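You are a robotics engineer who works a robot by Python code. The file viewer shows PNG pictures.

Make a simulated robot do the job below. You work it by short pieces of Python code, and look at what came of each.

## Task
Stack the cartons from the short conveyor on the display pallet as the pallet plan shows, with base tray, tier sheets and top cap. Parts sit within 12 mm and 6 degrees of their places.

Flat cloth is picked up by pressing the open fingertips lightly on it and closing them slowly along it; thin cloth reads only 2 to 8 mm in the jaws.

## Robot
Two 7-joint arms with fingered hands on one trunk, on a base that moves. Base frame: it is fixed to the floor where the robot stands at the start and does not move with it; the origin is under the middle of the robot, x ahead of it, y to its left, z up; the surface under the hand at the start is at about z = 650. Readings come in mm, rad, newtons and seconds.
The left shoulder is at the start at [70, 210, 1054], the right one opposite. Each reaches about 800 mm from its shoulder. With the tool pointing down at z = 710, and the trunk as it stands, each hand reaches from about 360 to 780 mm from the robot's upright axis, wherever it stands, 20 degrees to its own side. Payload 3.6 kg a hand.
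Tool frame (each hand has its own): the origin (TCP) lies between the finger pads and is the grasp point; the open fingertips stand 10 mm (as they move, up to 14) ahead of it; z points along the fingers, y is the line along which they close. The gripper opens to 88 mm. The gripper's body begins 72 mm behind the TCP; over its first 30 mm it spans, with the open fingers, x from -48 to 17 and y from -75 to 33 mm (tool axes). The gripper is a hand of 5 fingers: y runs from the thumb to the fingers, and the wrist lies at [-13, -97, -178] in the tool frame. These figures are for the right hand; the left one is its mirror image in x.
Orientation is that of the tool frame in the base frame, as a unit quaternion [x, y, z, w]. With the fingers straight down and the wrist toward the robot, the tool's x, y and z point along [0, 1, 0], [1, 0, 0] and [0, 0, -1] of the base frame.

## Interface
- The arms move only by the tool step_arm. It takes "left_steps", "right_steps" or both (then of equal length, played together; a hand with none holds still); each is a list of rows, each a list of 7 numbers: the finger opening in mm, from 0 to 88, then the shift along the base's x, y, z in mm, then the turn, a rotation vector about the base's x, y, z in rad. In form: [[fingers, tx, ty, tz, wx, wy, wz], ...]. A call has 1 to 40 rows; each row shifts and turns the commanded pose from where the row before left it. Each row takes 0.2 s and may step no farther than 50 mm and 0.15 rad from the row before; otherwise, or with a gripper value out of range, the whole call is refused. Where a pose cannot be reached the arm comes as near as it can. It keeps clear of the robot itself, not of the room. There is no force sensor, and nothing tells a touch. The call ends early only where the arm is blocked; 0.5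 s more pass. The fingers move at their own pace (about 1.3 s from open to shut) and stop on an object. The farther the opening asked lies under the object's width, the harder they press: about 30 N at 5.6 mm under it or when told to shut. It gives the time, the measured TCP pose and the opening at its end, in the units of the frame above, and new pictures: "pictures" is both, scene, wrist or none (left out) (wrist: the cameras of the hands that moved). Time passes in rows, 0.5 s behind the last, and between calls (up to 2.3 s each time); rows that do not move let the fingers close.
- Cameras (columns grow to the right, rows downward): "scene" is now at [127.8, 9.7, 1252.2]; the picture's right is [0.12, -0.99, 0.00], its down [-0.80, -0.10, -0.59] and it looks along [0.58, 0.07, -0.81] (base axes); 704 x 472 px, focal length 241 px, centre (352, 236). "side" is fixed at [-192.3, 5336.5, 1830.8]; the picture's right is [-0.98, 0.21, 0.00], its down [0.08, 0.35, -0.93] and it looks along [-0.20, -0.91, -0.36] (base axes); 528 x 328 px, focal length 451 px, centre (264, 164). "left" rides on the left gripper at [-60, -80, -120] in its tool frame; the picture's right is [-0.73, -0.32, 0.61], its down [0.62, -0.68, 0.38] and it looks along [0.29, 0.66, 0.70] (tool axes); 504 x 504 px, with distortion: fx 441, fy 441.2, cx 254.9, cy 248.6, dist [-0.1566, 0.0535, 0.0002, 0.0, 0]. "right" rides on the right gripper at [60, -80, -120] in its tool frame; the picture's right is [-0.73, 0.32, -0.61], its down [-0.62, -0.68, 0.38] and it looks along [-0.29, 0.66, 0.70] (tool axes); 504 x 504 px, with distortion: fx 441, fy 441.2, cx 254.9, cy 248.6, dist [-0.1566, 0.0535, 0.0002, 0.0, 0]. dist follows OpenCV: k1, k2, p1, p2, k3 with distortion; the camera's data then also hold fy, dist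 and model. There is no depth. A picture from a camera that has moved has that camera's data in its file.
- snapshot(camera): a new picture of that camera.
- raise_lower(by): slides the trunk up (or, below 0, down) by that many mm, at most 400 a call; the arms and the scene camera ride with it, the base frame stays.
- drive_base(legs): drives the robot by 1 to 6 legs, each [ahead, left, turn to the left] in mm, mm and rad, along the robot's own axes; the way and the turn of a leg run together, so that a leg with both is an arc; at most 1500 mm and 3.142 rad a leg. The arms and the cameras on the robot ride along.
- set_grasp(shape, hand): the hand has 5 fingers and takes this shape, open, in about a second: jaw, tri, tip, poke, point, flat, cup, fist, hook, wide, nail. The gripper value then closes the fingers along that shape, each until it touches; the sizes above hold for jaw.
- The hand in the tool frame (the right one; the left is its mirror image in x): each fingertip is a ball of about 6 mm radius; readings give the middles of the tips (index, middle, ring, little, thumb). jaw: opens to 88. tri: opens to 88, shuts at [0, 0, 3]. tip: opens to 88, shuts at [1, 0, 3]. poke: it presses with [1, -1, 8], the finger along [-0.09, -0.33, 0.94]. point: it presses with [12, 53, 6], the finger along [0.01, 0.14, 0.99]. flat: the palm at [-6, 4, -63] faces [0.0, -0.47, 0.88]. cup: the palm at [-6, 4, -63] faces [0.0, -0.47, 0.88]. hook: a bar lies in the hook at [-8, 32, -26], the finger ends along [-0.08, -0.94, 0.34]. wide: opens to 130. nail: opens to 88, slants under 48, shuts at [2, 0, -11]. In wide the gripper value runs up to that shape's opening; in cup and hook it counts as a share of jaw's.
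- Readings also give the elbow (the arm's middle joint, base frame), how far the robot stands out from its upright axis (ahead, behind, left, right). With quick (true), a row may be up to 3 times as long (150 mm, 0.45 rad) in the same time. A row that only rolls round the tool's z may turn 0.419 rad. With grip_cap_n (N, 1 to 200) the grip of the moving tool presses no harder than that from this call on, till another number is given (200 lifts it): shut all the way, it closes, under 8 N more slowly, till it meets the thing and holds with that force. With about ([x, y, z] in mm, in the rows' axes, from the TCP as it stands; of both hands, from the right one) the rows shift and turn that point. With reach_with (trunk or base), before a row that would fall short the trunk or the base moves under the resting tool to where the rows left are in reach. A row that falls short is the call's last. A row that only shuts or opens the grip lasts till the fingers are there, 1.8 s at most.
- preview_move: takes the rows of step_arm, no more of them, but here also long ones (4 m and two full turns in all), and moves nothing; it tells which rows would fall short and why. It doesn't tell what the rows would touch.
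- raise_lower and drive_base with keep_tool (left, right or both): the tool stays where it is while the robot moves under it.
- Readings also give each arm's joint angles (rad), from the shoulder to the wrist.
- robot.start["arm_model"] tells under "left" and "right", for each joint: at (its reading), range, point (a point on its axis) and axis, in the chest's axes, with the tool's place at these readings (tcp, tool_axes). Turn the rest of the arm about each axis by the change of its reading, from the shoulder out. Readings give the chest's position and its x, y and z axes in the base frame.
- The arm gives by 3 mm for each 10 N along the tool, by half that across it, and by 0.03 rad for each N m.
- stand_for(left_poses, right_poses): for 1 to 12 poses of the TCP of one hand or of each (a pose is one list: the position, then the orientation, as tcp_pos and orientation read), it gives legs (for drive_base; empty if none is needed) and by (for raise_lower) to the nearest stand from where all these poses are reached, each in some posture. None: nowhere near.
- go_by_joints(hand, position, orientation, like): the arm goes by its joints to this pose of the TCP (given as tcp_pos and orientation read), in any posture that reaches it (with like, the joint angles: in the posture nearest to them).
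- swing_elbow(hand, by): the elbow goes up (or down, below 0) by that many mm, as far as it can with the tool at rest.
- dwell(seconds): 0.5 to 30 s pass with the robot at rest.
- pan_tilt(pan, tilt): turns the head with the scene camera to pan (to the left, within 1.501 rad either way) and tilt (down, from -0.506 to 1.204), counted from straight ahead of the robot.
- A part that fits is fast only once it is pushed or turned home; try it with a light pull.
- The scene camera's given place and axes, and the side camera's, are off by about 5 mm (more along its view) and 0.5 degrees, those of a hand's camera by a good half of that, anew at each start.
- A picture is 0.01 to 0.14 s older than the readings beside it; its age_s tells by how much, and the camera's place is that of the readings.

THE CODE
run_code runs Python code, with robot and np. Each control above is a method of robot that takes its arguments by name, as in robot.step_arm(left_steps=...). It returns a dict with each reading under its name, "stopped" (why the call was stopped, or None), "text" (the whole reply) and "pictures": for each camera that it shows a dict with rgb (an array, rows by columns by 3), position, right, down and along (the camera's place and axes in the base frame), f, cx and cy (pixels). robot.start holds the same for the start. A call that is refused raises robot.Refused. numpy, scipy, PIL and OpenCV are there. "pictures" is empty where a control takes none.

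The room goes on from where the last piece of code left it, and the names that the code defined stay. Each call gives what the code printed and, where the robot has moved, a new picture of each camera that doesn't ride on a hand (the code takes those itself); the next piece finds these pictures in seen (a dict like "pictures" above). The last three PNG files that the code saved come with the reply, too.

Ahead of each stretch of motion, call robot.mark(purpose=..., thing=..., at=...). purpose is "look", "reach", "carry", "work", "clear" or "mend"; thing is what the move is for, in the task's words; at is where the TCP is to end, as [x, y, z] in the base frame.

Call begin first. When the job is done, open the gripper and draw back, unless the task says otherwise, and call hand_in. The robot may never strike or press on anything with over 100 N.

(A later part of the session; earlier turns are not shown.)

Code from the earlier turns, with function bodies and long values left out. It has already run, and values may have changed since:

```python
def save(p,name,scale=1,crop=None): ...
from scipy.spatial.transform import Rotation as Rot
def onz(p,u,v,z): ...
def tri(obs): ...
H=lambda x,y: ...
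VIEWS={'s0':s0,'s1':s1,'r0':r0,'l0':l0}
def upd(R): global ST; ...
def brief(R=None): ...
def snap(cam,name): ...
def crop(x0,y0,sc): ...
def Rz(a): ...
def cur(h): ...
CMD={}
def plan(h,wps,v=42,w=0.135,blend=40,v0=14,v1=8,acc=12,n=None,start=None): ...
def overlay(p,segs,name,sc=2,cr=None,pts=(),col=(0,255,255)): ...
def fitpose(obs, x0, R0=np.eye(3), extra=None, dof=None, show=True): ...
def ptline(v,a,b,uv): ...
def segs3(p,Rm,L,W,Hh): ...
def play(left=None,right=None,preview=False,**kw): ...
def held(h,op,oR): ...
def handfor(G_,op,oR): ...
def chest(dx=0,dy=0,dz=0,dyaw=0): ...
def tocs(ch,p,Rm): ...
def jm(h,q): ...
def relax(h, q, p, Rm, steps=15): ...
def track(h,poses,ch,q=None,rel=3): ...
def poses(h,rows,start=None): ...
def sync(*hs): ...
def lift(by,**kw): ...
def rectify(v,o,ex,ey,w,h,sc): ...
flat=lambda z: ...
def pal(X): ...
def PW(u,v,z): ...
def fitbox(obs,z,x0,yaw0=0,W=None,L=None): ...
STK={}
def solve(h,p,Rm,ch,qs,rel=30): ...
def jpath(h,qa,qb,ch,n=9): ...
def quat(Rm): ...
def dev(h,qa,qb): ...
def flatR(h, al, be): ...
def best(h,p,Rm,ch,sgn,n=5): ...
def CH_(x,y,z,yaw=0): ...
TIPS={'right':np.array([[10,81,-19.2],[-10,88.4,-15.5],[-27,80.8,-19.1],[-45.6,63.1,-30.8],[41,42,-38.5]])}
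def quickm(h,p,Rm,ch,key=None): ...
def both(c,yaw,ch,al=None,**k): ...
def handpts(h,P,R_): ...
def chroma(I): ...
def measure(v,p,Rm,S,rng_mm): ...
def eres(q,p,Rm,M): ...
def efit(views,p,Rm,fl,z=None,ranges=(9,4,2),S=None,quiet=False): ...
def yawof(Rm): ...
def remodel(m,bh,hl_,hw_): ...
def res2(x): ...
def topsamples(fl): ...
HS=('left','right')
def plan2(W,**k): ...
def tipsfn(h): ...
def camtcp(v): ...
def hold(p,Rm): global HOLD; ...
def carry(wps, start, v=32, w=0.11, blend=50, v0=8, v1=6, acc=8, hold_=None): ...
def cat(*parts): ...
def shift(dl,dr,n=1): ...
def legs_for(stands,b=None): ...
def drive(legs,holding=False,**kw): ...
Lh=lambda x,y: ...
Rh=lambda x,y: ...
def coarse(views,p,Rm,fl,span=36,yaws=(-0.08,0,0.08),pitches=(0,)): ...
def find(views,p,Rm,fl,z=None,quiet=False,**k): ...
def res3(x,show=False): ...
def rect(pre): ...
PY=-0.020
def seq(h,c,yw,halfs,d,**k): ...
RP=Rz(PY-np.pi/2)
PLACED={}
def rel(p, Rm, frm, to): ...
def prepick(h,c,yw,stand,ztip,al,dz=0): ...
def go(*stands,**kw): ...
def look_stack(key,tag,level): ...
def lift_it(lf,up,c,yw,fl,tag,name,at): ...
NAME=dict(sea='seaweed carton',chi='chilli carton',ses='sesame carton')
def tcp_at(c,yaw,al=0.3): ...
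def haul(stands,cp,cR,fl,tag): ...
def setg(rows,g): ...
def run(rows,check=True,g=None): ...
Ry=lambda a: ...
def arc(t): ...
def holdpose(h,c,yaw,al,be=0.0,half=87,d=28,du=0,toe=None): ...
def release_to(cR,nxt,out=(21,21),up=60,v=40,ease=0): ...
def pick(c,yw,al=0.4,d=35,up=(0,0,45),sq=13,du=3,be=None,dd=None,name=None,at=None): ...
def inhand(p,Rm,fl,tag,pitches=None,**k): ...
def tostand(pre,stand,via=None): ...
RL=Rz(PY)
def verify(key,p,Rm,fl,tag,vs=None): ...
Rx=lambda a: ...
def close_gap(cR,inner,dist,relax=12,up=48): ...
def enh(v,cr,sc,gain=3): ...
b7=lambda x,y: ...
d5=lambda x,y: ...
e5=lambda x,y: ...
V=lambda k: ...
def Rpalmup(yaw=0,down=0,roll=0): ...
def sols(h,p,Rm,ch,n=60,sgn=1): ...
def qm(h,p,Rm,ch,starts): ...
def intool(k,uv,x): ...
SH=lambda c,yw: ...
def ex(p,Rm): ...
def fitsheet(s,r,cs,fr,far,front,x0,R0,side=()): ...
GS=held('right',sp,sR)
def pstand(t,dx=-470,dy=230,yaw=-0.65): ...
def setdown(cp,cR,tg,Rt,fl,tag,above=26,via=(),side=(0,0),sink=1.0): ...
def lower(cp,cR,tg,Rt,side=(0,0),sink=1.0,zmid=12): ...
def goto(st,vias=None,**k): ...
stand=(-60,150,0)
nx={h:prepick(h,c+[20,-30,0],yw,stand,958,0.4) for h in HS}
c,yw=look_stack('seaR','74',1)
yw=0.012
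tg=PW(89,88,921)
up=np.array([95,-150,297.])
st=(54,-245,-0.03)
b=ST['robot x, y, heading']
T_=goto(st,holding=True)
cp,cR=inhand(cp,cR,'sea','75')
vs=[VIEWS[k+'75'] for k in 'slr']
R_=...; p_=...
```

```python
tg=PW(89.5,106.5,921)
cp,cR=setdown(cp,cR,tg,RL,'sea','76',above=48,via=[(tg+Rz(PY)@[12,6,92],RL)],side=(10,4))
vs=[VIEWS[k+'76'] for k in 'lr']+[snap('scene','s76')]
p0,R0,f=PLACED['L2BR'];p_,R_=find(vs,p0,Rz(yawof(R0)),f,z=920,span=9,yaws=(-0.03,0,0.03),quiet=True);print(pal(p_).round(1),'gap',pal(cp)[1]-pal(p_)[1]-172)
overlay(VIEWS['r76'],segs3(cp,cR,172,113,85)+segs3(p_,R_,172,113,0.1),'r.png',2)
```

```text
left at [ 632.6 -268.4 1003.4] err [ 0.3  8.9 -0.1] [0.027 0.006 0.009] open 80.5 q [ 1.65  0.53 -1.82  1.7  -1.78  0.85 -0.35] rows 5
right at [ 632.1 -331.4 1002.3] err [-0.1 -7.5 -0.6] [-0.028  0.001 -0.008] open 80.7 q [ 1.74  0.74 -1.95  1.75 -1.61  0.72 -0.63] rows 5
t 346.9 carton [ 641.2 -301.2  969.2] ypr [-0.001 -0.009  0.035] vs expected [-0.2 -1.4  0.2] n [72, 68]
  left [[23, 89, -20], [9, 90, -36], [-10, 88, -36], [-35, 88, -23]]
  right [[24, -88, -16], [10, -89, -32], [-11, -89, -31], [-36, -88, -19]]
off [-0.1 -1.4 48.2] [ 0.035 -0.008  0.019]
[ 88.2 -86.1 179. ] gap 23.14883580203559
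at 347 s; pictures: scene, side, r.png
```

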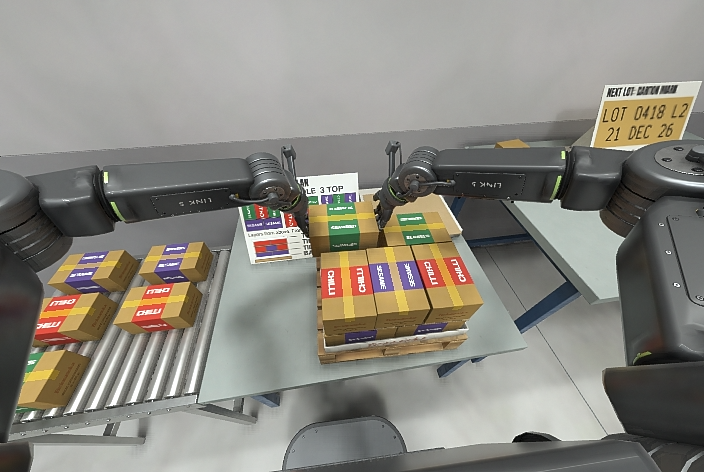

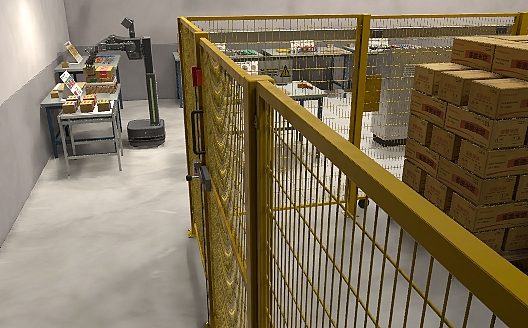

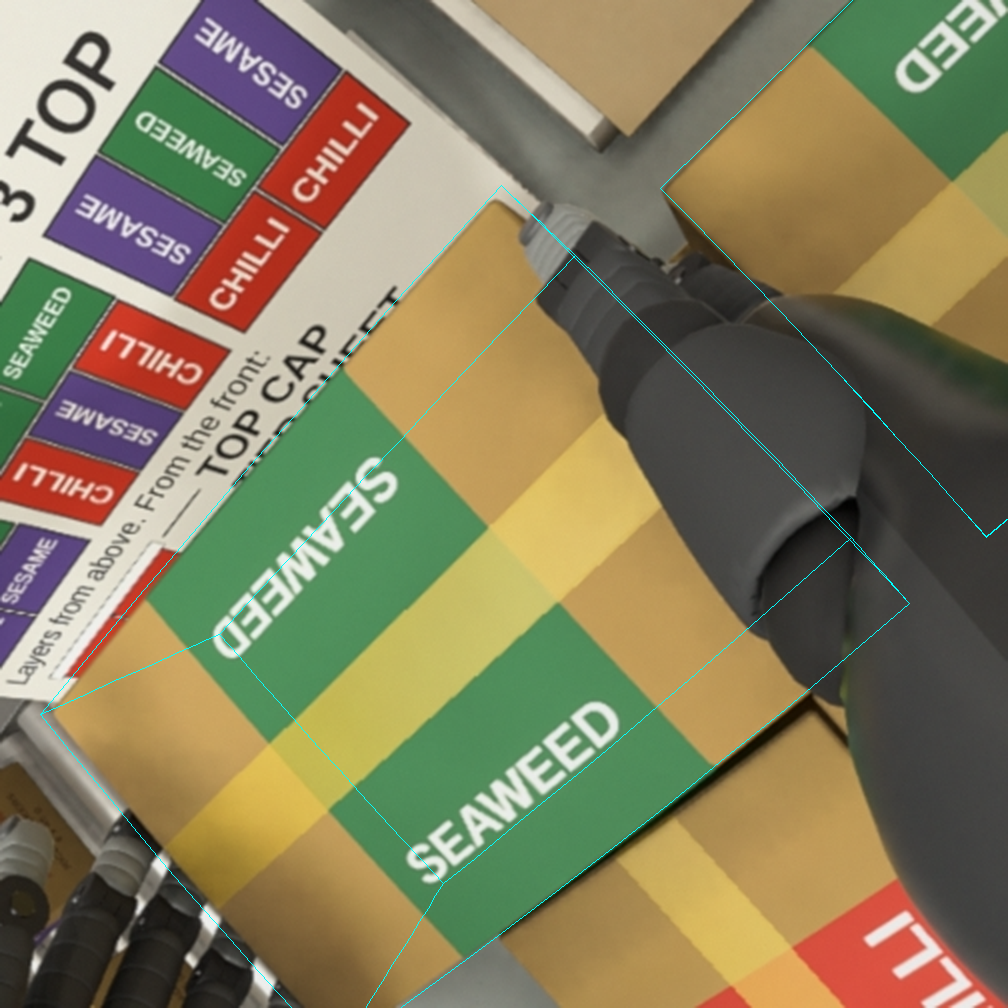

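```python
cR=Rot.from_rotvec(Rot.from_matrix(cR@RL.T).as_rotvec()*0.6).as_matrix()@RL;hold(cp,cR)
cp,cR=lower(cp,cR,tg,RL,side=(3,0),zmid=16)
cp,cR=inhand(cp,cR,'sea','77');print(pal(cp))
vs=[VIEWS[k+'77'] for k in 'lr']+[snap('scene','s77')]
p_,R_=find(vs,p_,Rz(yawof(R_)),'sea',z=920,span=9,yaws=(-0.03,0,0.03),quiet=True);print(pal(p_).round(1),'gap',pal(cp)[1]-pal(p_)[1]-172)
overlay(VIEWS['r77'],segs3(cp,cR,172,113,85)+segs3(p_,R_,172,113,0.1),'r.png',2)
```

```text
left at [ 621.9 -271.3  954.2] err [-0.9  7.6  0.4] [0.037 0.002 0.008] open 0.0 q [ 1.6   0.52 -1.88  1.71 -1.87  0.76 -0.3 ] rows 6
right at [ 623.  -331.3  954.3] err [ 0.8 -5.8  0.1] [-0.029 -0.003 -0.012] open 0.1 q [ 1.71  0.72 -2.03  1.76 -1.72  0.65 -0.53] rows 6
t 348.9 carton [ 631.  -302.   920.4] ypr [-0.009  0.002 -0.004] vs expected [-0.3  1.6 -0.6] n [69, 66]
  left [[22, 91, -16], [8, 91, -32], [-10, 91, -32], [-36, 89, -20]]
  right [[24, -89, -18], [10, -90, -33], [-10, -89, -34], [-36, -89, -21]]
[ 89.155 108.08  179.364]
[ 88.6 -85.4 179. ] gap 21.49540020445329
at 349 s; pictures: scene, side, r.png
```

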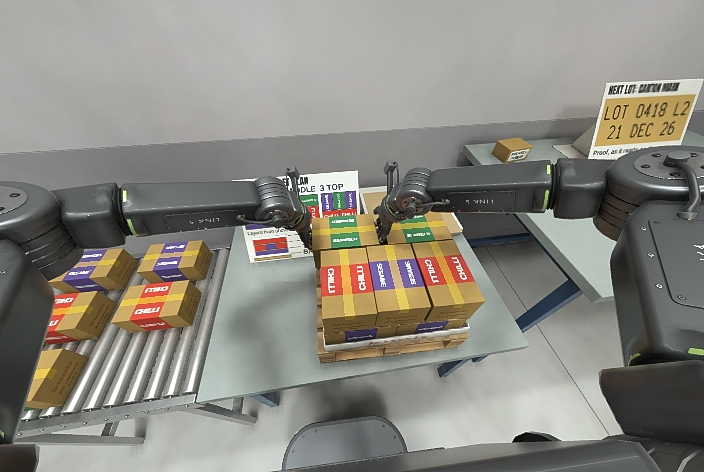

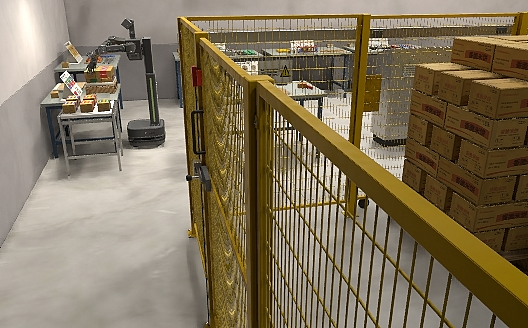

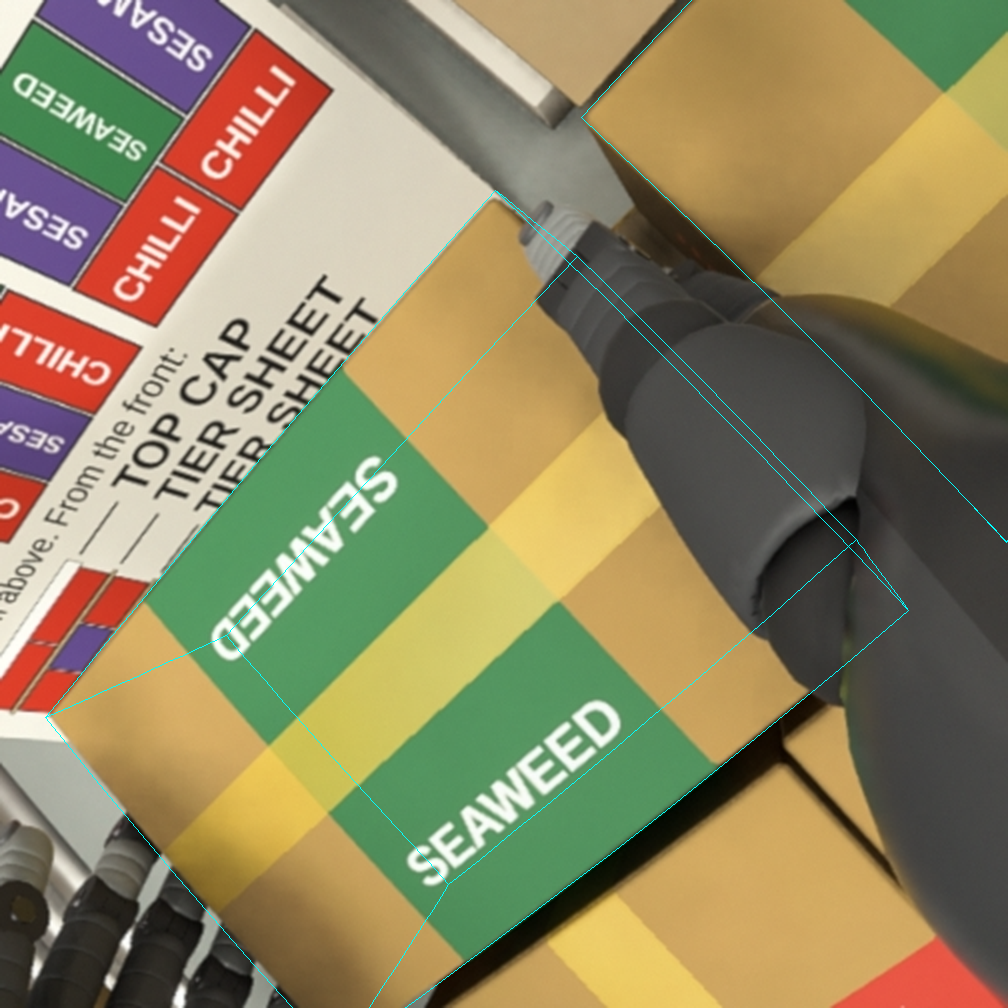

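```python
robot.mark(purpose="work",thing="seaweed carton",at=[float(x) for x in CMD['left']['p']+Rz(PY)@[0,-6,0]])
close_gap(RL,'right',21)
verify('L2BL',PW(89,89,921),RL,'sea','78')
overlay(VIEWS['r78'],sum([segs3(PLACED[k][0],PLACED[k][1],172,113,0.1) for k in PLACED if k[:2]=='L2'],[]),'r.png',2)
```

```text
left at [ 621.4 -284.7  956.1] err [-1.3  1.7  2.3] [0.002 0.004 0.002] open 80.6 q [ 1.58  0.5  -1.86  1.7  -1.88  0.74 -0.29] rows 8
right at [ 621.3 -342.  1018.9] err [-0.6 -0.5  0.7] [ 0.003 -0.002 -0.002] open 0.1 q [ 1.8   0.8  -1.95  1.81 -1.56  0.75 -0.64] rows 8
L2R chi [ -57.2 -116.8] yaw 0.012
L2M ses [-56.8   1. ] yaw -0.009
L2L chi [-59.2 115.8] yaw -0.009
L2BR sea [ 88.2 -87.3] yaw 0.004
L2BL sea [89.  90.3] yaw 0.017
at 351 s; pictures: scene, side, r.png
```

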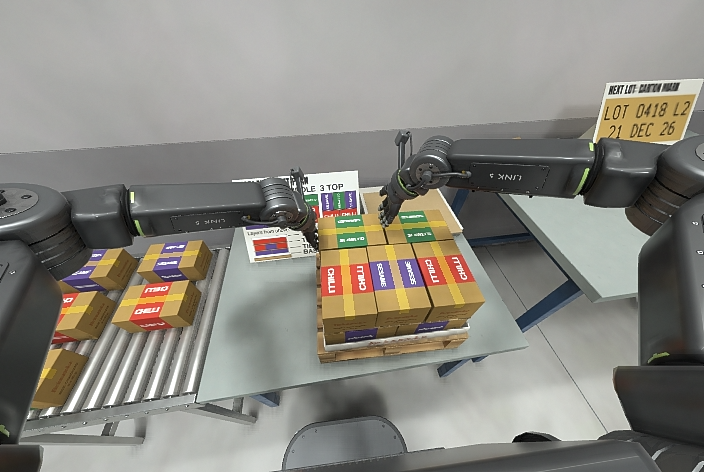

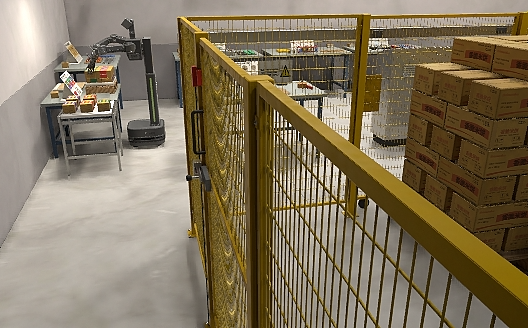

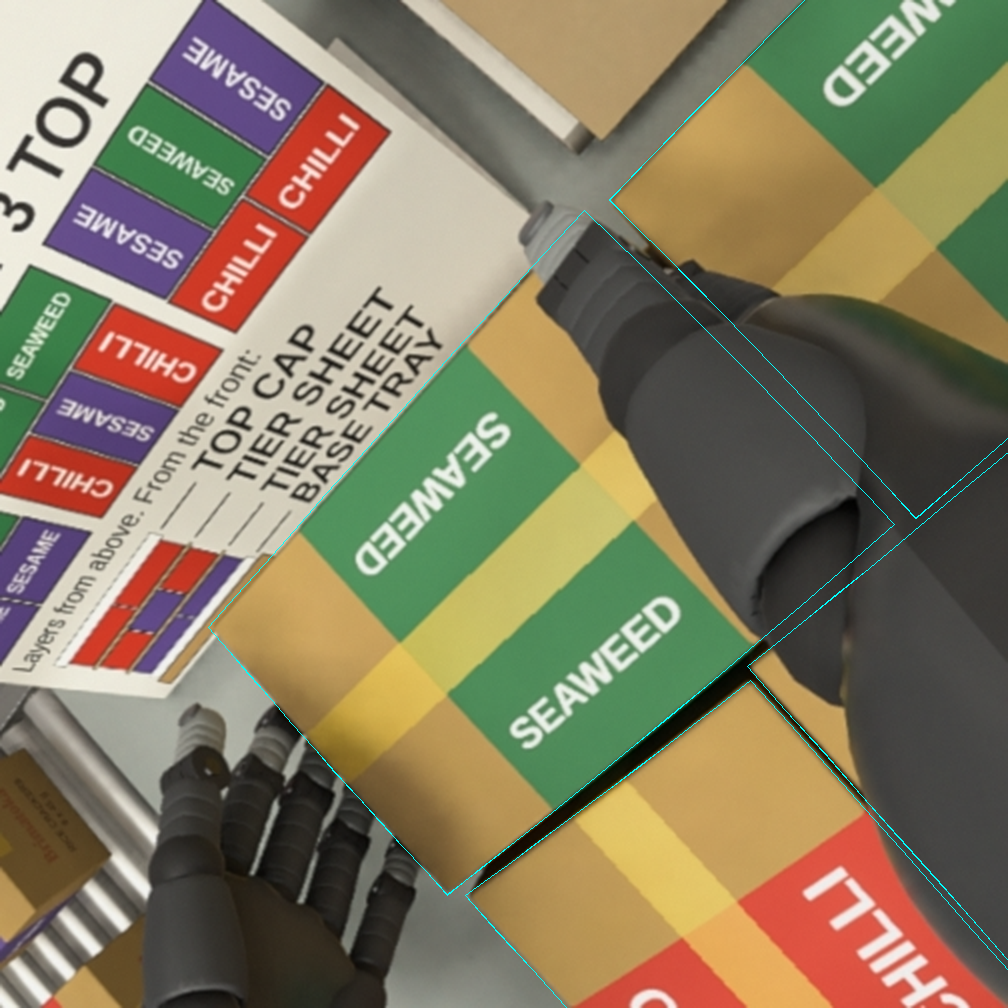

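```python
R0_=Rpalmup()
for k,v in VIEWS.items():
    if v['cam']=='right' and k[1:3].isdigit() and 42<=int(k[1:3])<=48:
        P,Rm=camtcp(v);st_=v['state'];print(k,P.round(1),Rot.from_matrix(Rm@R0_.T).as_euler('ZYX').round(3),st_['right_opening'],st_['right_shape'],st_['robot x, y, heading'],st_['chest position'][2],st_['time'],np.round(st_['right_joint angles'],2),st_['right_fingertips'])
print([k for k in VIEWS if k[1:3].isdigit() and 42<=int(k[1:3])<=48])
save(VIEWS['r75'],'a.png',6,(240,0,400,110))
save(VIEWS['r77'],'b.png',6,(210,0,370,110))
save(VIEWS['s70'],'c.png',8,(300,170,440,260))
```

```text
r42 [ 432.5 -538.1  921.7] [ 1.311  0.475 -0.514] 0.0 flat [-83.4, -402.8, 0.007] 1188.1 200.0 [ 1.73  0.97 -2.15  2.   -1.98  0.57 -0.42] [[9.8, 81.6, -20.6], [-8.9, 88.2, -15.8], [-27.8, 81.5, -20.6], [-46.0, 63.9, -30.8], [34.2, 47.9, -39.8]]
r43 [ 437.1 -535.5  870.9] [ 1.297  0.455 -0.528] 0.0 flat [-83.4, -402.8, 0.005] 1188.7 202.5 [ 1.55  0.93 -2.1   1.91 -2.16  0.5  -0.32] [[9.8, 81.6, -20.6], [-8.5, 89.5, -16.7], [-27.8, 81.5, -20.6], [-46.0, 63.9, -30.8], [34.2, 47.9, -39.8]]
r44 [ 435.4 -528.1  871.7] [ 1.307  0.43  -0.521] 80.7 flat [-83.4, -402.8, 0.007] 1190.1 205.4 [ 1.54  0.92 -2.1   1.91 -2.17  0.47 -0.31] [[9.8, 81.6, -20.6], [-9.2, 90.0, -16.7], [-27.9, 82.2, -20.5], [-46.0, 63.9, -30.8], [34.2, 47.9, -39.8]]
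r45 [ 673.3 -698.6  801.1] [0.027 0.195 0.003] 85.1 jaw [32.0, -408.4, -0.003] 1009.1 215.9 [ 1.59  1.   -1.83  1.74 -2.24  0.84  1.04] [[4.6, 50.2, 2.7], [-8.4, 50.5, 3.2], [-23.2, 51.0, 0.8], [-36.0, 48.4, -15.8], [0.4, -49.0, 0.7]]
r46 [ 761.5 -690.3  691.8] [0.025 0.194 0.002] 20.2 jaw [32.0, -408.4, -0.003] 1006.6 218.8 [ 1.38  0.64 -1.87  1.11 -2.14  0.54  0.9 ] [[4.5, 17.3, 2.9], [-8.8, 16.5, 3.6], [-23.0, 17.0, 0.3], [-36.0, 18.8, -10.8], [-0.2, -17.4, 3.1]]
r47 [ 750.4 -689.6  864.3] [ 0.02  -0.123 -0.003] 0.0 jaw [32.0, -408.4, -0.003] 1006.4 223.3 [ 1.53  0.88 -1.71  1.55 -2.56  0.7   1.19] [[4.4, 2.2, 2.9], [-6.8, 2.3, 1.8], [-21.1, 0.9, -0.1], [-35.0, 1.7, -11.7], [1.5, -6.8, 2.3]]
r48 [ 750.4 -689.6  864.3] [ 0.02  -0.123 -0.003] 0.0 jaw [32.0, -408.4, -0.003] 1006.4 223.3 [ 1.53  0.88 -1.71  1.55 -2.56  0.7   1.19] [[4.4, 2.2, 2.9], [-6.8, 2.3, 1.8], [-21.1, 0.9, -0.1], [-35.0, 1.7, -11.7], [1.5, -6.8, 2.3]]
['l42', 'r42', 's42', 'l43', 'r43', 's43', 's44', 'l44', 'r44', 's45', 'r45', 'r46', 's46', 'r47', 's47', 's48', 'r48', 'l48', 'd48']
at 351 s; pictures: a.png, b.png, c.png
```

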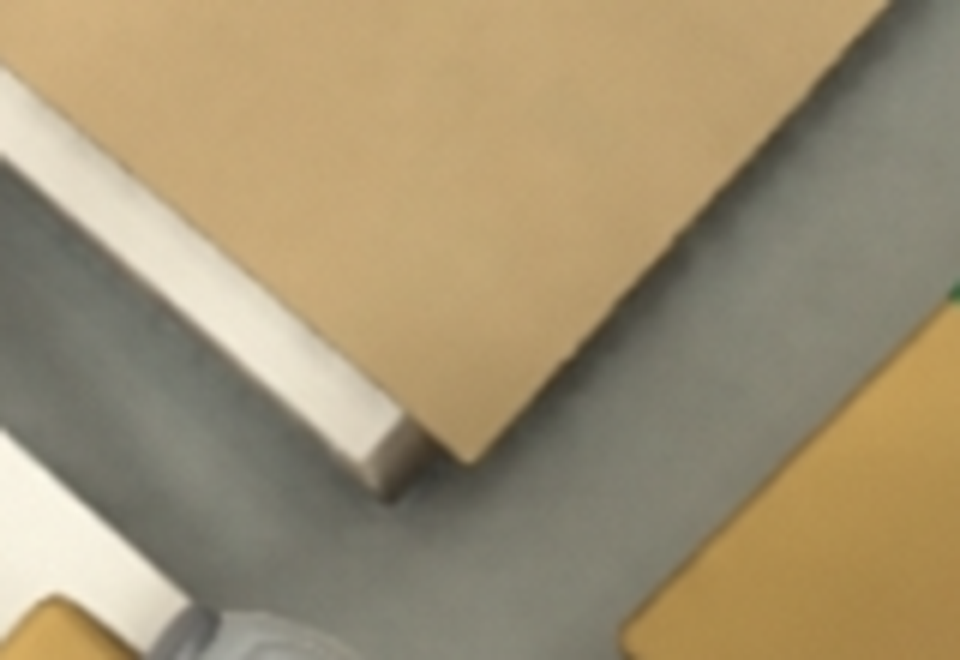

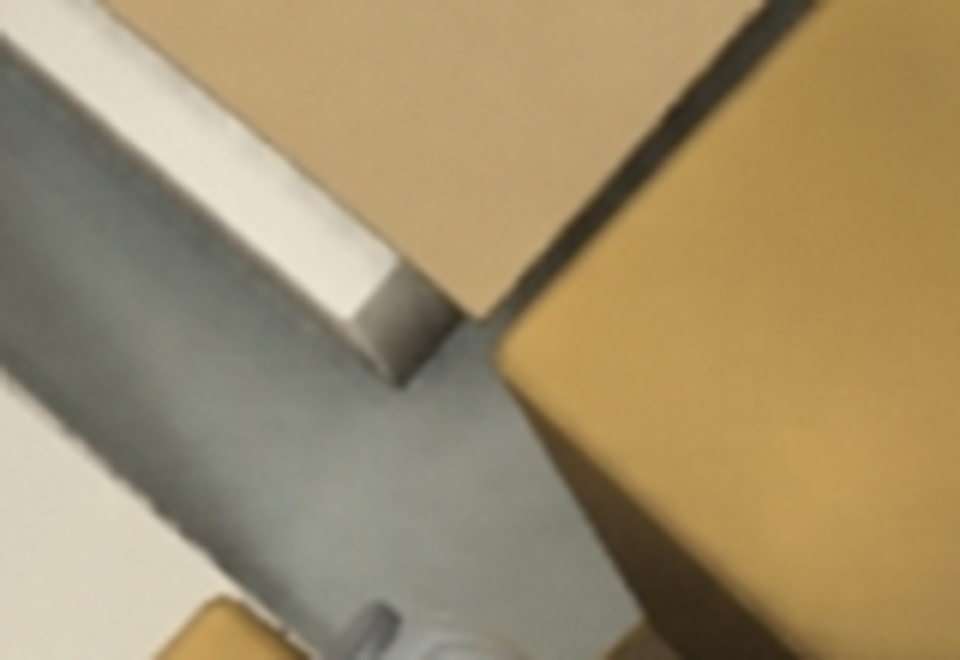

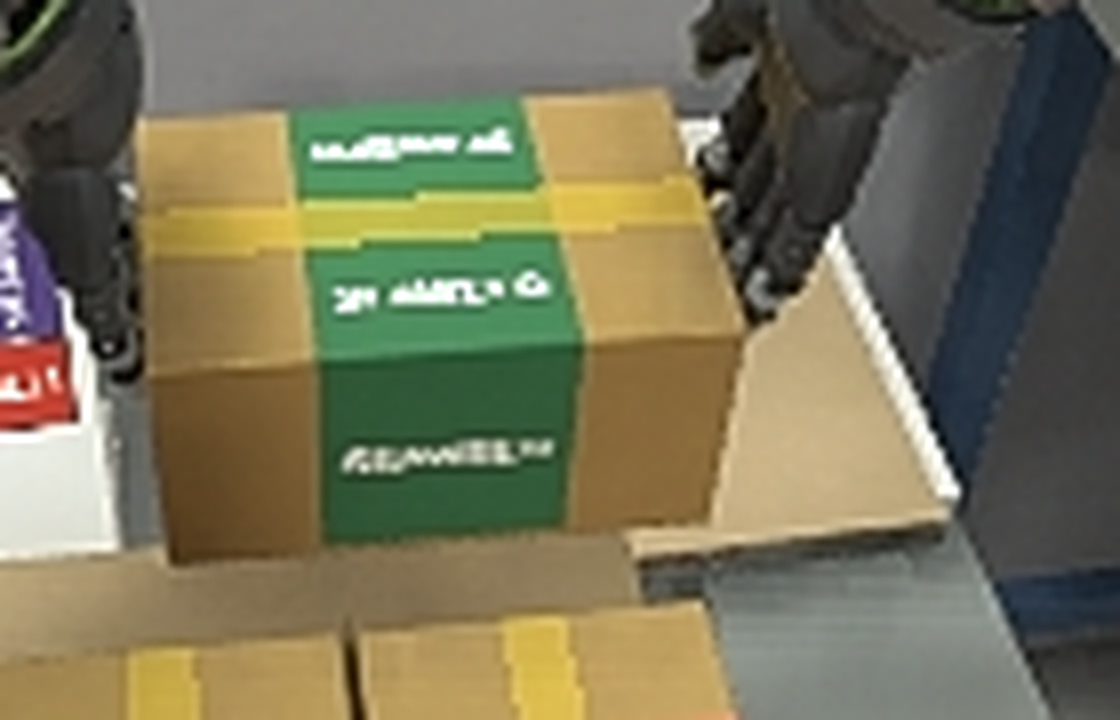

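```python
a,b=crop(240,0,6),crop(210,0,6)
for nm,pa,pb,z in (('sheet',(470,465),(480,322),692),('captop',(363,465),(352,320),689),('capbot',(388,498),(402,387),651)):
    print(nm,onz(V('r75'),*a(*pa),z).round(1),onz(V('r77'),*b(*pb),z).round(1),tri([(V('r75'),*a(*pa)),(V('r77'),*b(*pb))]))
print('r70 sheet bl',onz(V('r70'),*H(108,120),692).round(1),'cap bl',onz(V('r70'),*H(66,101),689).round(1),'front edge',onz(V('r70'),*H(752,0),692).round(1),onz(V('r70'),*H(575,203),692).round(1))
print('l70 sheet',[onz(V('l70'),*H(*u),692).round(1) for u in [(718,0),(545,195),(835,0),(1008,224),(1008,418),(868,584)]])
print('l70 cap',[onz(V('l70'),*H(*u),689).round(1) for u in [(692,0),(490,215),(885,0),(1008,155),(1008,435),(876,594)]])
print('r48 sheet',[onz(V('r48'),*H(*u),692).round(1) for u in [(470,2),(760,298),(415,5),(200,336)]],[onz(V('r48'),*H(*u),689).round(1) for u in [(372,0),(176,317)]])
print('s70',[onz(V('s70'),*crop(300,170,8)(*u),z).round(1) for u,z in [((950,515),692),((962,493),689)]])
```

```text
sheet [ 769.9 -436.3  692. ] [ 768.5 -435.8  692. ] (array([ 773.769, -437.567,  677.434]), [array([-0.2,  0.2]), array([ 0.2, -0.2])])
captop [ 786.2 -423.   689. ] [ 785.1 -423.4  689. ] (array([ 789.074, -423.927,  679.225]), [array([ 0.1, -0.1]), array([-0.2,  0.2])])
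capbot [ 788.7 -424.3  651. ] [ 785.9 -423.7  651. ] (array([ 797.528, -426.249,  619.533]), [array([-0.2,  0.2]), array([ 0.2, -0.2])])
r70 sheet bl [1057.5 -431.   692. ] cap bl [1099.1 -416.9  689. ] front edge [ 775.7 -751.7  692. ] [ 769.4 -602.7  692. ]
l70 sheet [array([ 992.5, -429.2,  692. ]), array([ 817.1, -440.6,  692. ]), array([1063.8, -482.5,  692. ]), array([1073.7, -689. ,  692. ]), array([ 977.8, -795.2,  692. ]), array([ 807.9, -791.8,  692. ])]
l70 cap [array([ 979.8, -418.1,  689. ]), array([ 784.5, -426.2,  689. ]), array([1099.8, -507.4,  689. ]), array([1111.1, -654.1,  689. ]), array([ 971.4, -807.3,  689. ]), array([ 808.7, -805.2,  689. ])]
r48 sheet [array([ 776.2, -773.7,  692. ]), array([ 772.5, -649.1,  692. ]), array([ 790.3, -785.5,  692. ]), array([1008.6, -778.8,  692. ])] [array([ 802.1, -797.2,  689. ]), array([1014.7, -793.9,  689. ])]
s70 [array([ 779.7, -784.9,  692. ]), array([ 795.6, -796.9,  689. ])]
at 351 s; pictures: none, as the robot has not moved
```

```python
b=ST['robot x, y, heading'];stS=(40,-410,0.0);dz=ST['chest position'][2]-1009
Rg=Rpalmup(0.022,0.2)
pr=rel([680,-700,835+dz],Rg,stS,b)
pl=rel([520,-130,835+dz],Rz(0.0)@CMD['left']['R'],stS,b)
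pl=(pl[0],CMD['left']['R'])
ey=Rz(PY)@[0,1,0]
W={'left':[(CMD['left']['p']+40*ey+[0,0,5],),pl],'right':[(CMD['right']['p']+[10,-40,35],),pr]}
rows=plan2(W,v=42,blend=30);rows=setg(rows,0);print(len(rows['left']),pr[0],pl[0])
for h in HS:
    t=track(h,poses(h,rows[h]),chest());print(h,t[:2],t[2][-1].round(2));qe=t[2][-1]
for p,Rm in poses('right',rows['right']): print(p.round(),'lowest tip',(p+TIPS['right']@Rm.T)[:,2].min().round(),'wrist',(p+Rm@[-13,-97,-178]).round())
print(robot.preview_move(left_steps=rows['left'],right_steps=rows['right'])['text'][:200])
st0=dict(p=np.array([680,-700,835.]),R=Rg,g=20)
rr=plan('right',[([745,-690,700],Rg),([783,-690,690.5],Rg),([775,-690,760],Rpalmup(0.022,-0.12)),([670,-690,1000],Rpalmup(0.0,-0.1,-0.08))],start=st0)
t=track('right',poses('right',rr,st0),CH_(43,-410,1009),qe);print(t[:2],t[2][-1].round(2))
st0=dict(p=np.array([670-290,-690+195,1000.]),R=Rpalmup(0.0,-0.1,-0.08),g=20)
rr=plan('right',[([380,-485,921],),([344,-407,936],Rpalmup(PY,0)),([385,-407,940],)],start=st0)
t=track('right',poses('right',rr,st0),CH_(-247,-215,1009),t[2][-1]);print(t[:2],t[2][-1].round(2))
```

```text
16 [ 689.651 -551.508 1023.   ] [ 543.949   22.314 1023.   ]
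left (np.float64(0.0), np.float64(0.47)) [ 1.56  1.45 -1.64  1.98 -1.38  0.95 -1.19]
right (np.float64(0.0), np.float64(0.47)) [ 1.58  1.03 -1.72  1.78 -2.18  0.94  0.97]
[ 624. -351. 1027.] lowest tip 958.0 wrist [ 543. -459. 1179.]
[ 629. -370. 1042.] lowest tip 974.0 wrist [ 547. -477. 1194.]
[ 636. -393. 1051.] lowest tip 981.0 wrist [ 545. -498. 1200.]
[ 641. -408. 1049.] lowest tip 976.0 wrist [ 539. -508. 1193.]
[ 646. -422. 1046.] lowest tip 971.0 wrist [ 533. -516. 1187.]
[ 650. -436. 1044.] lowest tip 966.0 wrist [ 528. -521. 1181.]
[ 655. -449. 1041.] lowest tip 962.0 wrist [ 524. -526. 1176.]
[ 659. -462. 1039.] lowest tip 958.0 wrist [ 520. -529. 1171.]
[ 664. -475. 1037.] lowest tip 954.0 wrist [ 518. -531. 1167.]
[ 668. -489. 1034.] lowest tip 951.0 wrist [ 518. -532. 1163.]
[ 673. -502. 1032.] lowest tip 948.0 wrist [ 519. -533. 1160.]
[ 678. -516. 1029.] lowest tip 945.0 wrist [ 521. -534. 1158.]
[ 682. -530. 1027.] lowest tip 943.0 wrist [ 525. -535. 1156.]
[ 686. -541. 1025.] lowest tip 941.0 wrist [ 530. -536. 1154.]
[ 689. -549. 1024.] lowest tip 940.0 wrist [ 533. -538. 1154.]
[ 690. -552. 1023.] lowest tip 939.0 wrist [ 535. -538. 1153.]
every row is in reach
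left fingertips at the last pose, as now bent (base frame): [[577.0, 81.0, 971.0], [563.0, 81.0, 955.0], [543.0, 80.0, 956.0], [517.0, 80.0, 968.0], [583.0, 82.0, 1016.0]]
right 
(np.float64(0.0), np.float64(0.12)) [ 1.73  1.07 -1.55  1.96 -2.32  1.13  1.01]
(np.float64(0.0), np.float64(0.24)) [ 1.9   0.81 -1.9   1.93 -2.3   1.09  1.39]
at 351 s; pictures: scene, side
```

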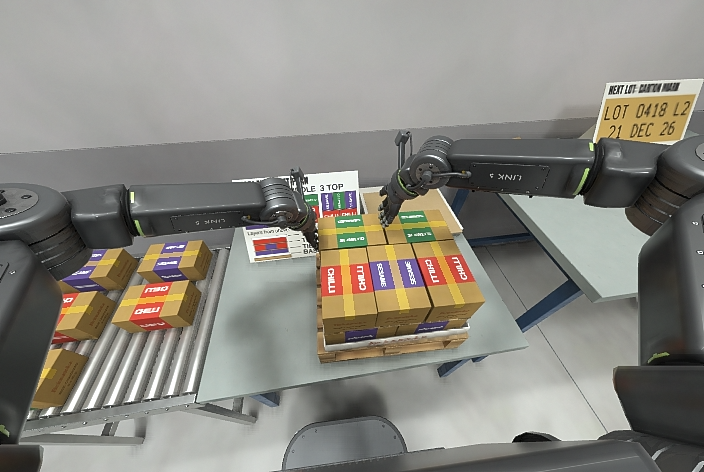

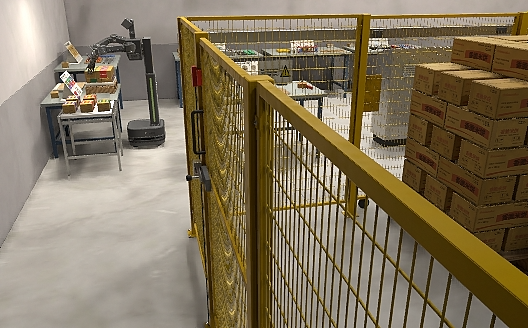

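```python
pr=rel([680,-700,855+dz],Rg,stS,b)
W={'left':[(CMD['left']['p']+40*ey+[0,0,5],),pl],'right':[(CMD['right']['p']+[10,-40,35],),pr]}
rows=setg(plan2(W,v=42,blend=30),0)
robot.mark(purpose="clear",thing="seaweed carton",at=[float(x) for x in pr[0]])
run(rows)
verify('L2BL',PW(89,89,921),RL,'sea','79')
robot.mark(purpose="reach",thing="tier sheet",at=[783,-690,691])
upd(robot.set_grasp(shape='jaw',hand='right'));CMD['right']['g']=88
go(stS)
lift(1009-ST['chest position'][2])
s,r=snap('scene','s80'),snap('right','r80')
S2=np.array([769,-436,692.])+Rz(0.022)@[144,-174,0];CAP=np.array([785.5,-423.3,689])+Rz(0.022)@[155.5,-186,0]
print(S2,CAP)
overlay(r,segs3(S2,Rz(0.022),348,288,3)+segs3(CAP,Rz(0.022),372,311,38),'r.png',2)
brief()
```

```text
left at [ 543.4   21.6 1026.1] err [-0.5 -0.7  3.1] [-0.001  0.004  0.001] open 80.6 q [ 1.7   1.46 -1.79  1.99 -1.37  0.93 -1.19] rows 16
right at [ 687.7 -552.5 1042.6] err [-2.  -1.  -0.4] [-0.001 -0.004 -0.003] open 0.1 q [ 1.78  1.02 -1.93  1.8  -2.12  0.89  1.02] rows 16
L2R chi [ -57.2 -116.6] yaw 0.01
L2M ses [-56.9   0.8] yaw -0.013
L2L chi [-59.5 117. ] yaw 0.013
L2BR sea [ 86.8 -88. ] yaw 0.018
L2BL sea [87.5 91.7] yaw 0.017
clearance 179
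base [39.4, -411.2, 0.006] t 358.0
chest [42.0, -408.2, 1007.4]
[ 916.793 -606.79   692.   ] [ 945.054 -605.834  689.   ]
left [ 520.  -127.6  835.4] [ 0.09   0.84  -0.506  0.177] open 80.6 q [ 1.74  1.46 -1.83  1.99 -1.36  0.93 -1.19] elb [ 174.  103. 1011.]
right [ 680.4 -698.4  854.2] [ 0.552 -0.541  0.444 -0.453] open 85.7 q [ 1.79  1.02 -1.94  1.8  -2.11  0.89  1.01] elb [ 295. -867. 1036.]
base [39.4, -411.1, 0.006] chest [42.0, -408.2, 1007.4] t 360.9 stopped None
at 361 s; pictures: scene, side, r.png
```

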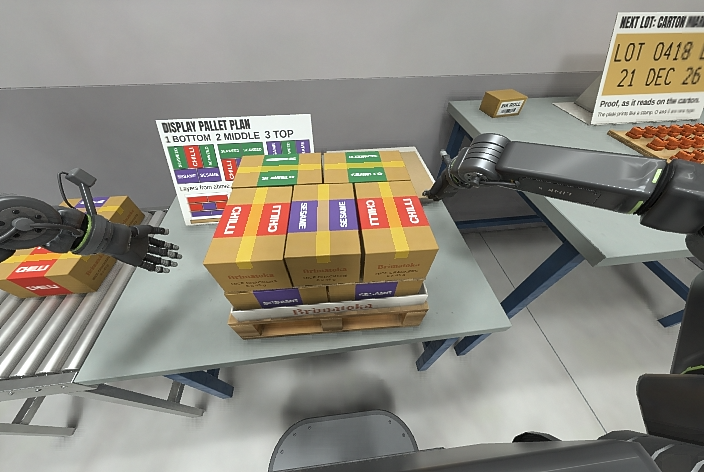

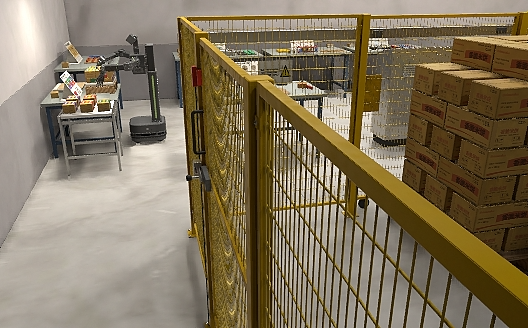

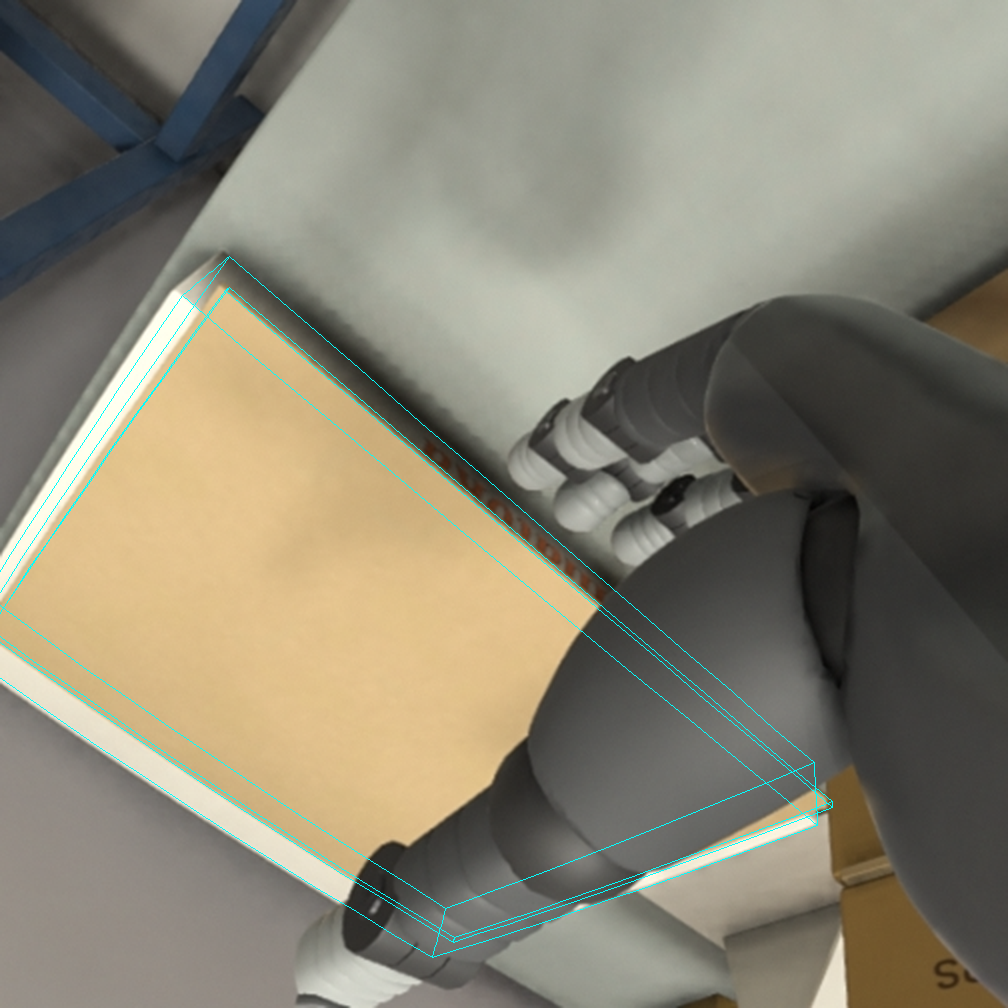

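```python
rows=plan('right',[([735,-691,715],Rg,24),([756,-690,690.5],Rg,20)],v=34,v0=12,v1=8,blend=25)
play(right=rows)
r=snap('right','r81');P,Rh_=camtcp(r)
print(P,[(P+Rh_@t).round(1) for t in ST['right_fingertips']])
overlay(r,segs3(S2,Rz(0.022),348,288,3)+segs3(CAP,Rz(0.022),372,311,38),'r.png',2)
```

```text
right at [ 755.4 -689.9  691.5] err [-0.6  0.1  1. ] [-0.001 -0.005  0.001] open 20.5 q [ 1.42  0.67 -1.97  1.2  -2.23  0.52  1.06] rows 8
[ 755.948 -689.584  689.471] [array([ 756.3, -694.1,  673.8]), array([ 755.6, -681.4,  673. ]), array([ 752.7, -667. ,  673.3]), array([ 741.8, -653.7,  673.4]), array([ 760.4, -689.3,  703.6])]
at 363 s; pictures: scene, side, r.png
```

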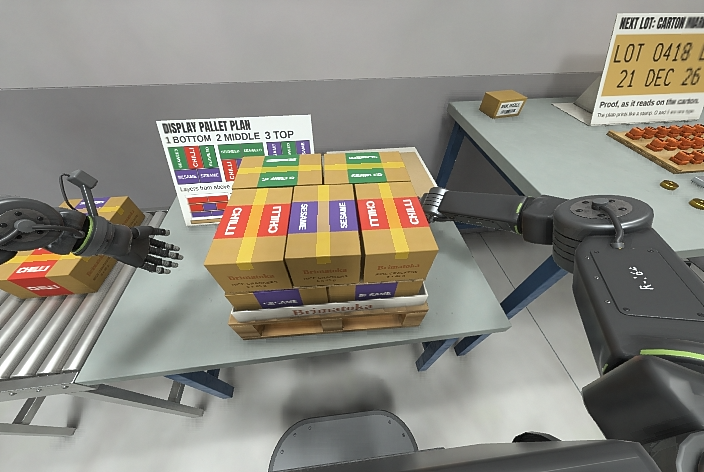

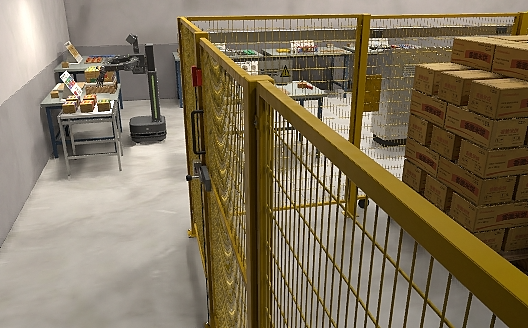

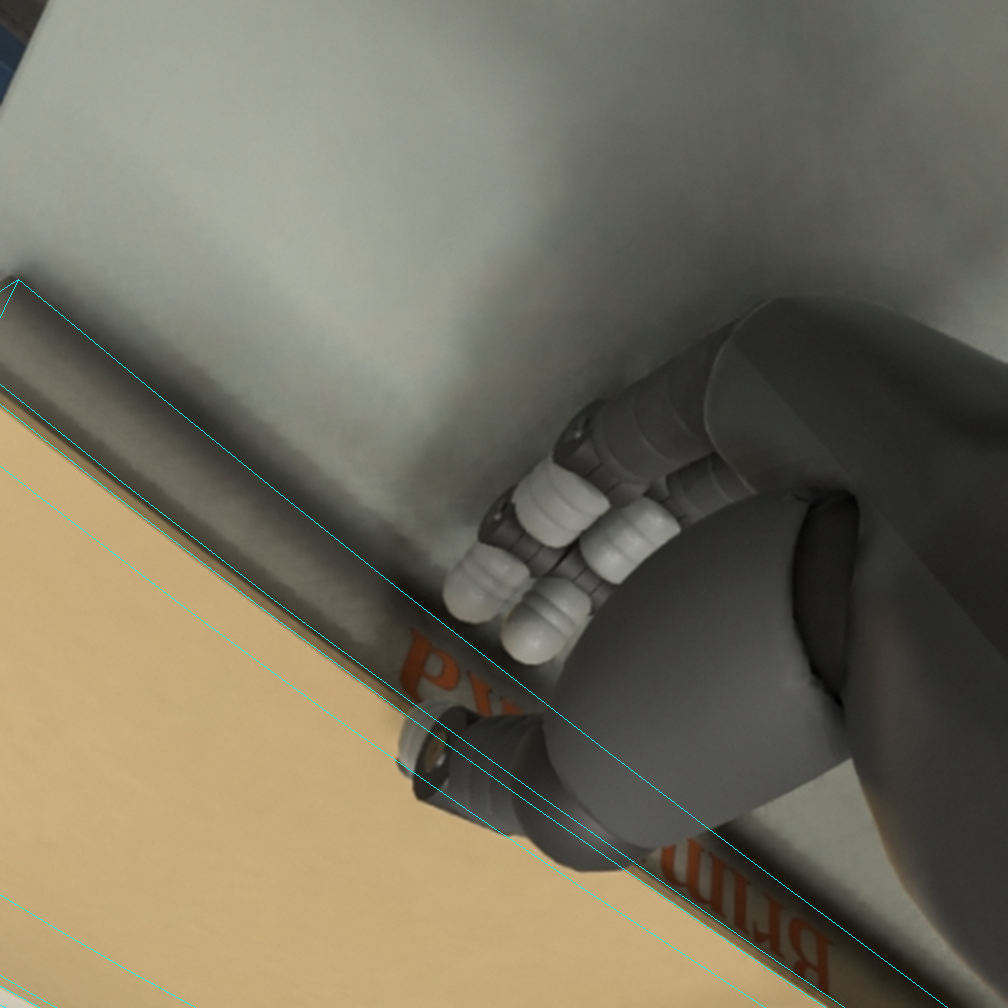

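```python
play(right=[[20,9,0.2,0.5,0,0,0],[20,11,0.2,0.5,0,0,0],[20,6,0.1,0,0,0,0],[0,0,0,0,0,0,0]])
r=snap('right','r82');P,Rh_=camtcp(r)
print(P,[(P+Rh_@t).round(1) for t in ST['right_fingertips']])
overlay(r,segs3(S2,Rz(0.022),348,288,3)+segs3(CAP,Rz(0.022),372,311,38),'r.png',2)
```

```text
right at [ 783.5 -689.3  692.3] err [1.5 0.2 0.8] [-0.003 -0.006  0.004] open 0.1 q [ 1.41  0.58 -1.97  1.02 -2.05  0.48  0.88] rows 4
[ 782.977 -688.542  692.206] [array([ 784.5, -692.2,  687.6]), array([ 785.3, -678. ,  686.8]), array([ 782.5, -665.6,  687.9]), array([ 772.1, -652.2,  690.5]), array([ 785.5, -687.9,  697.4])]
at 366 s; pictures: scene, side, r.png
```

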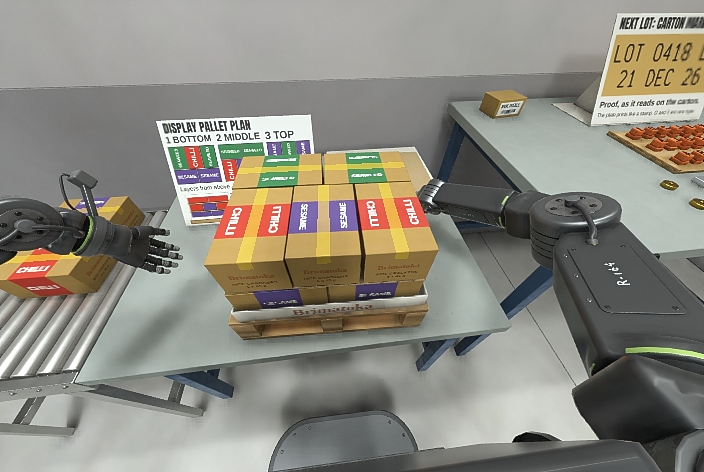

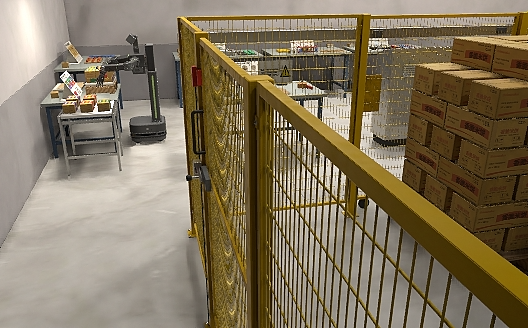

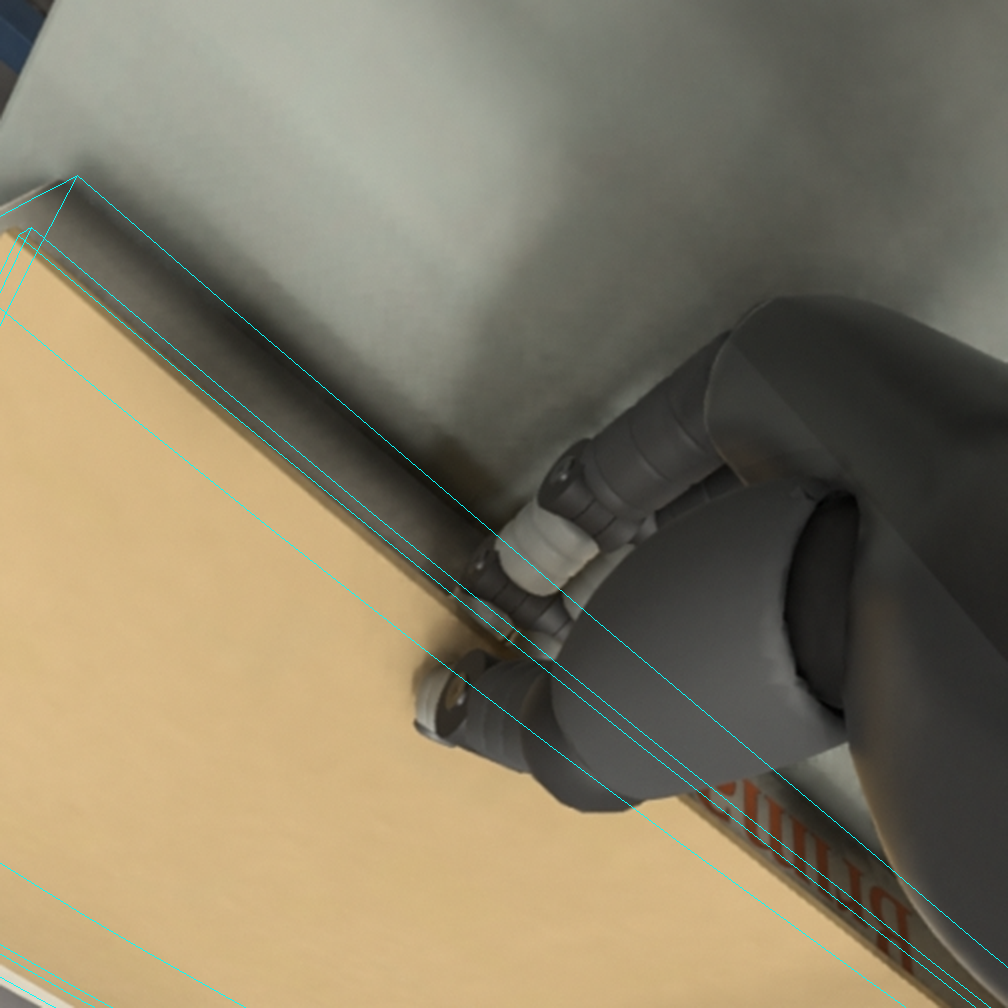

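```python
robot.mark(purpose="carry",thing="tier sheet",at=[375,-485,920])
p0=CMD['right']['p'].copy()
play(right=plan('right',[(p0+[-3,0,25],Rpalmup(0.022,0.08)),(p0+[-8,0,85],Rpalmup(0.022,-0.11))],v=24,w=0.07,v0=7,v1=8,acc=7,blend=10))
s,r=snap('scene','s83'),snap('right','r83')
p,Rm=cur('right');G2=(GS[0]+[-8,-3,0],GS[1]);sR=Rm@G2[1].T;sp=p-sR@G2[0]
overlay(r,segs3(sp,sR,348,288,3)+segs3(CAP,Rz(0.022),372,311,38),'r.png',2)
overlay(s,segs3(sp,sR,348,288,3),'a.png',6,(300,110,480,230))
```

```text
right at [ 774.5 -690.7  774.8] err [ 0.5 -1.2 -1.7] [0.001 0.006 0.   ] open 0.1 q [ 1.37  0.78 -1.76  1.35 -2.76  0.56  1.37] rows 7
at 368 s; pictures: scene, side, r.png, a.png
```

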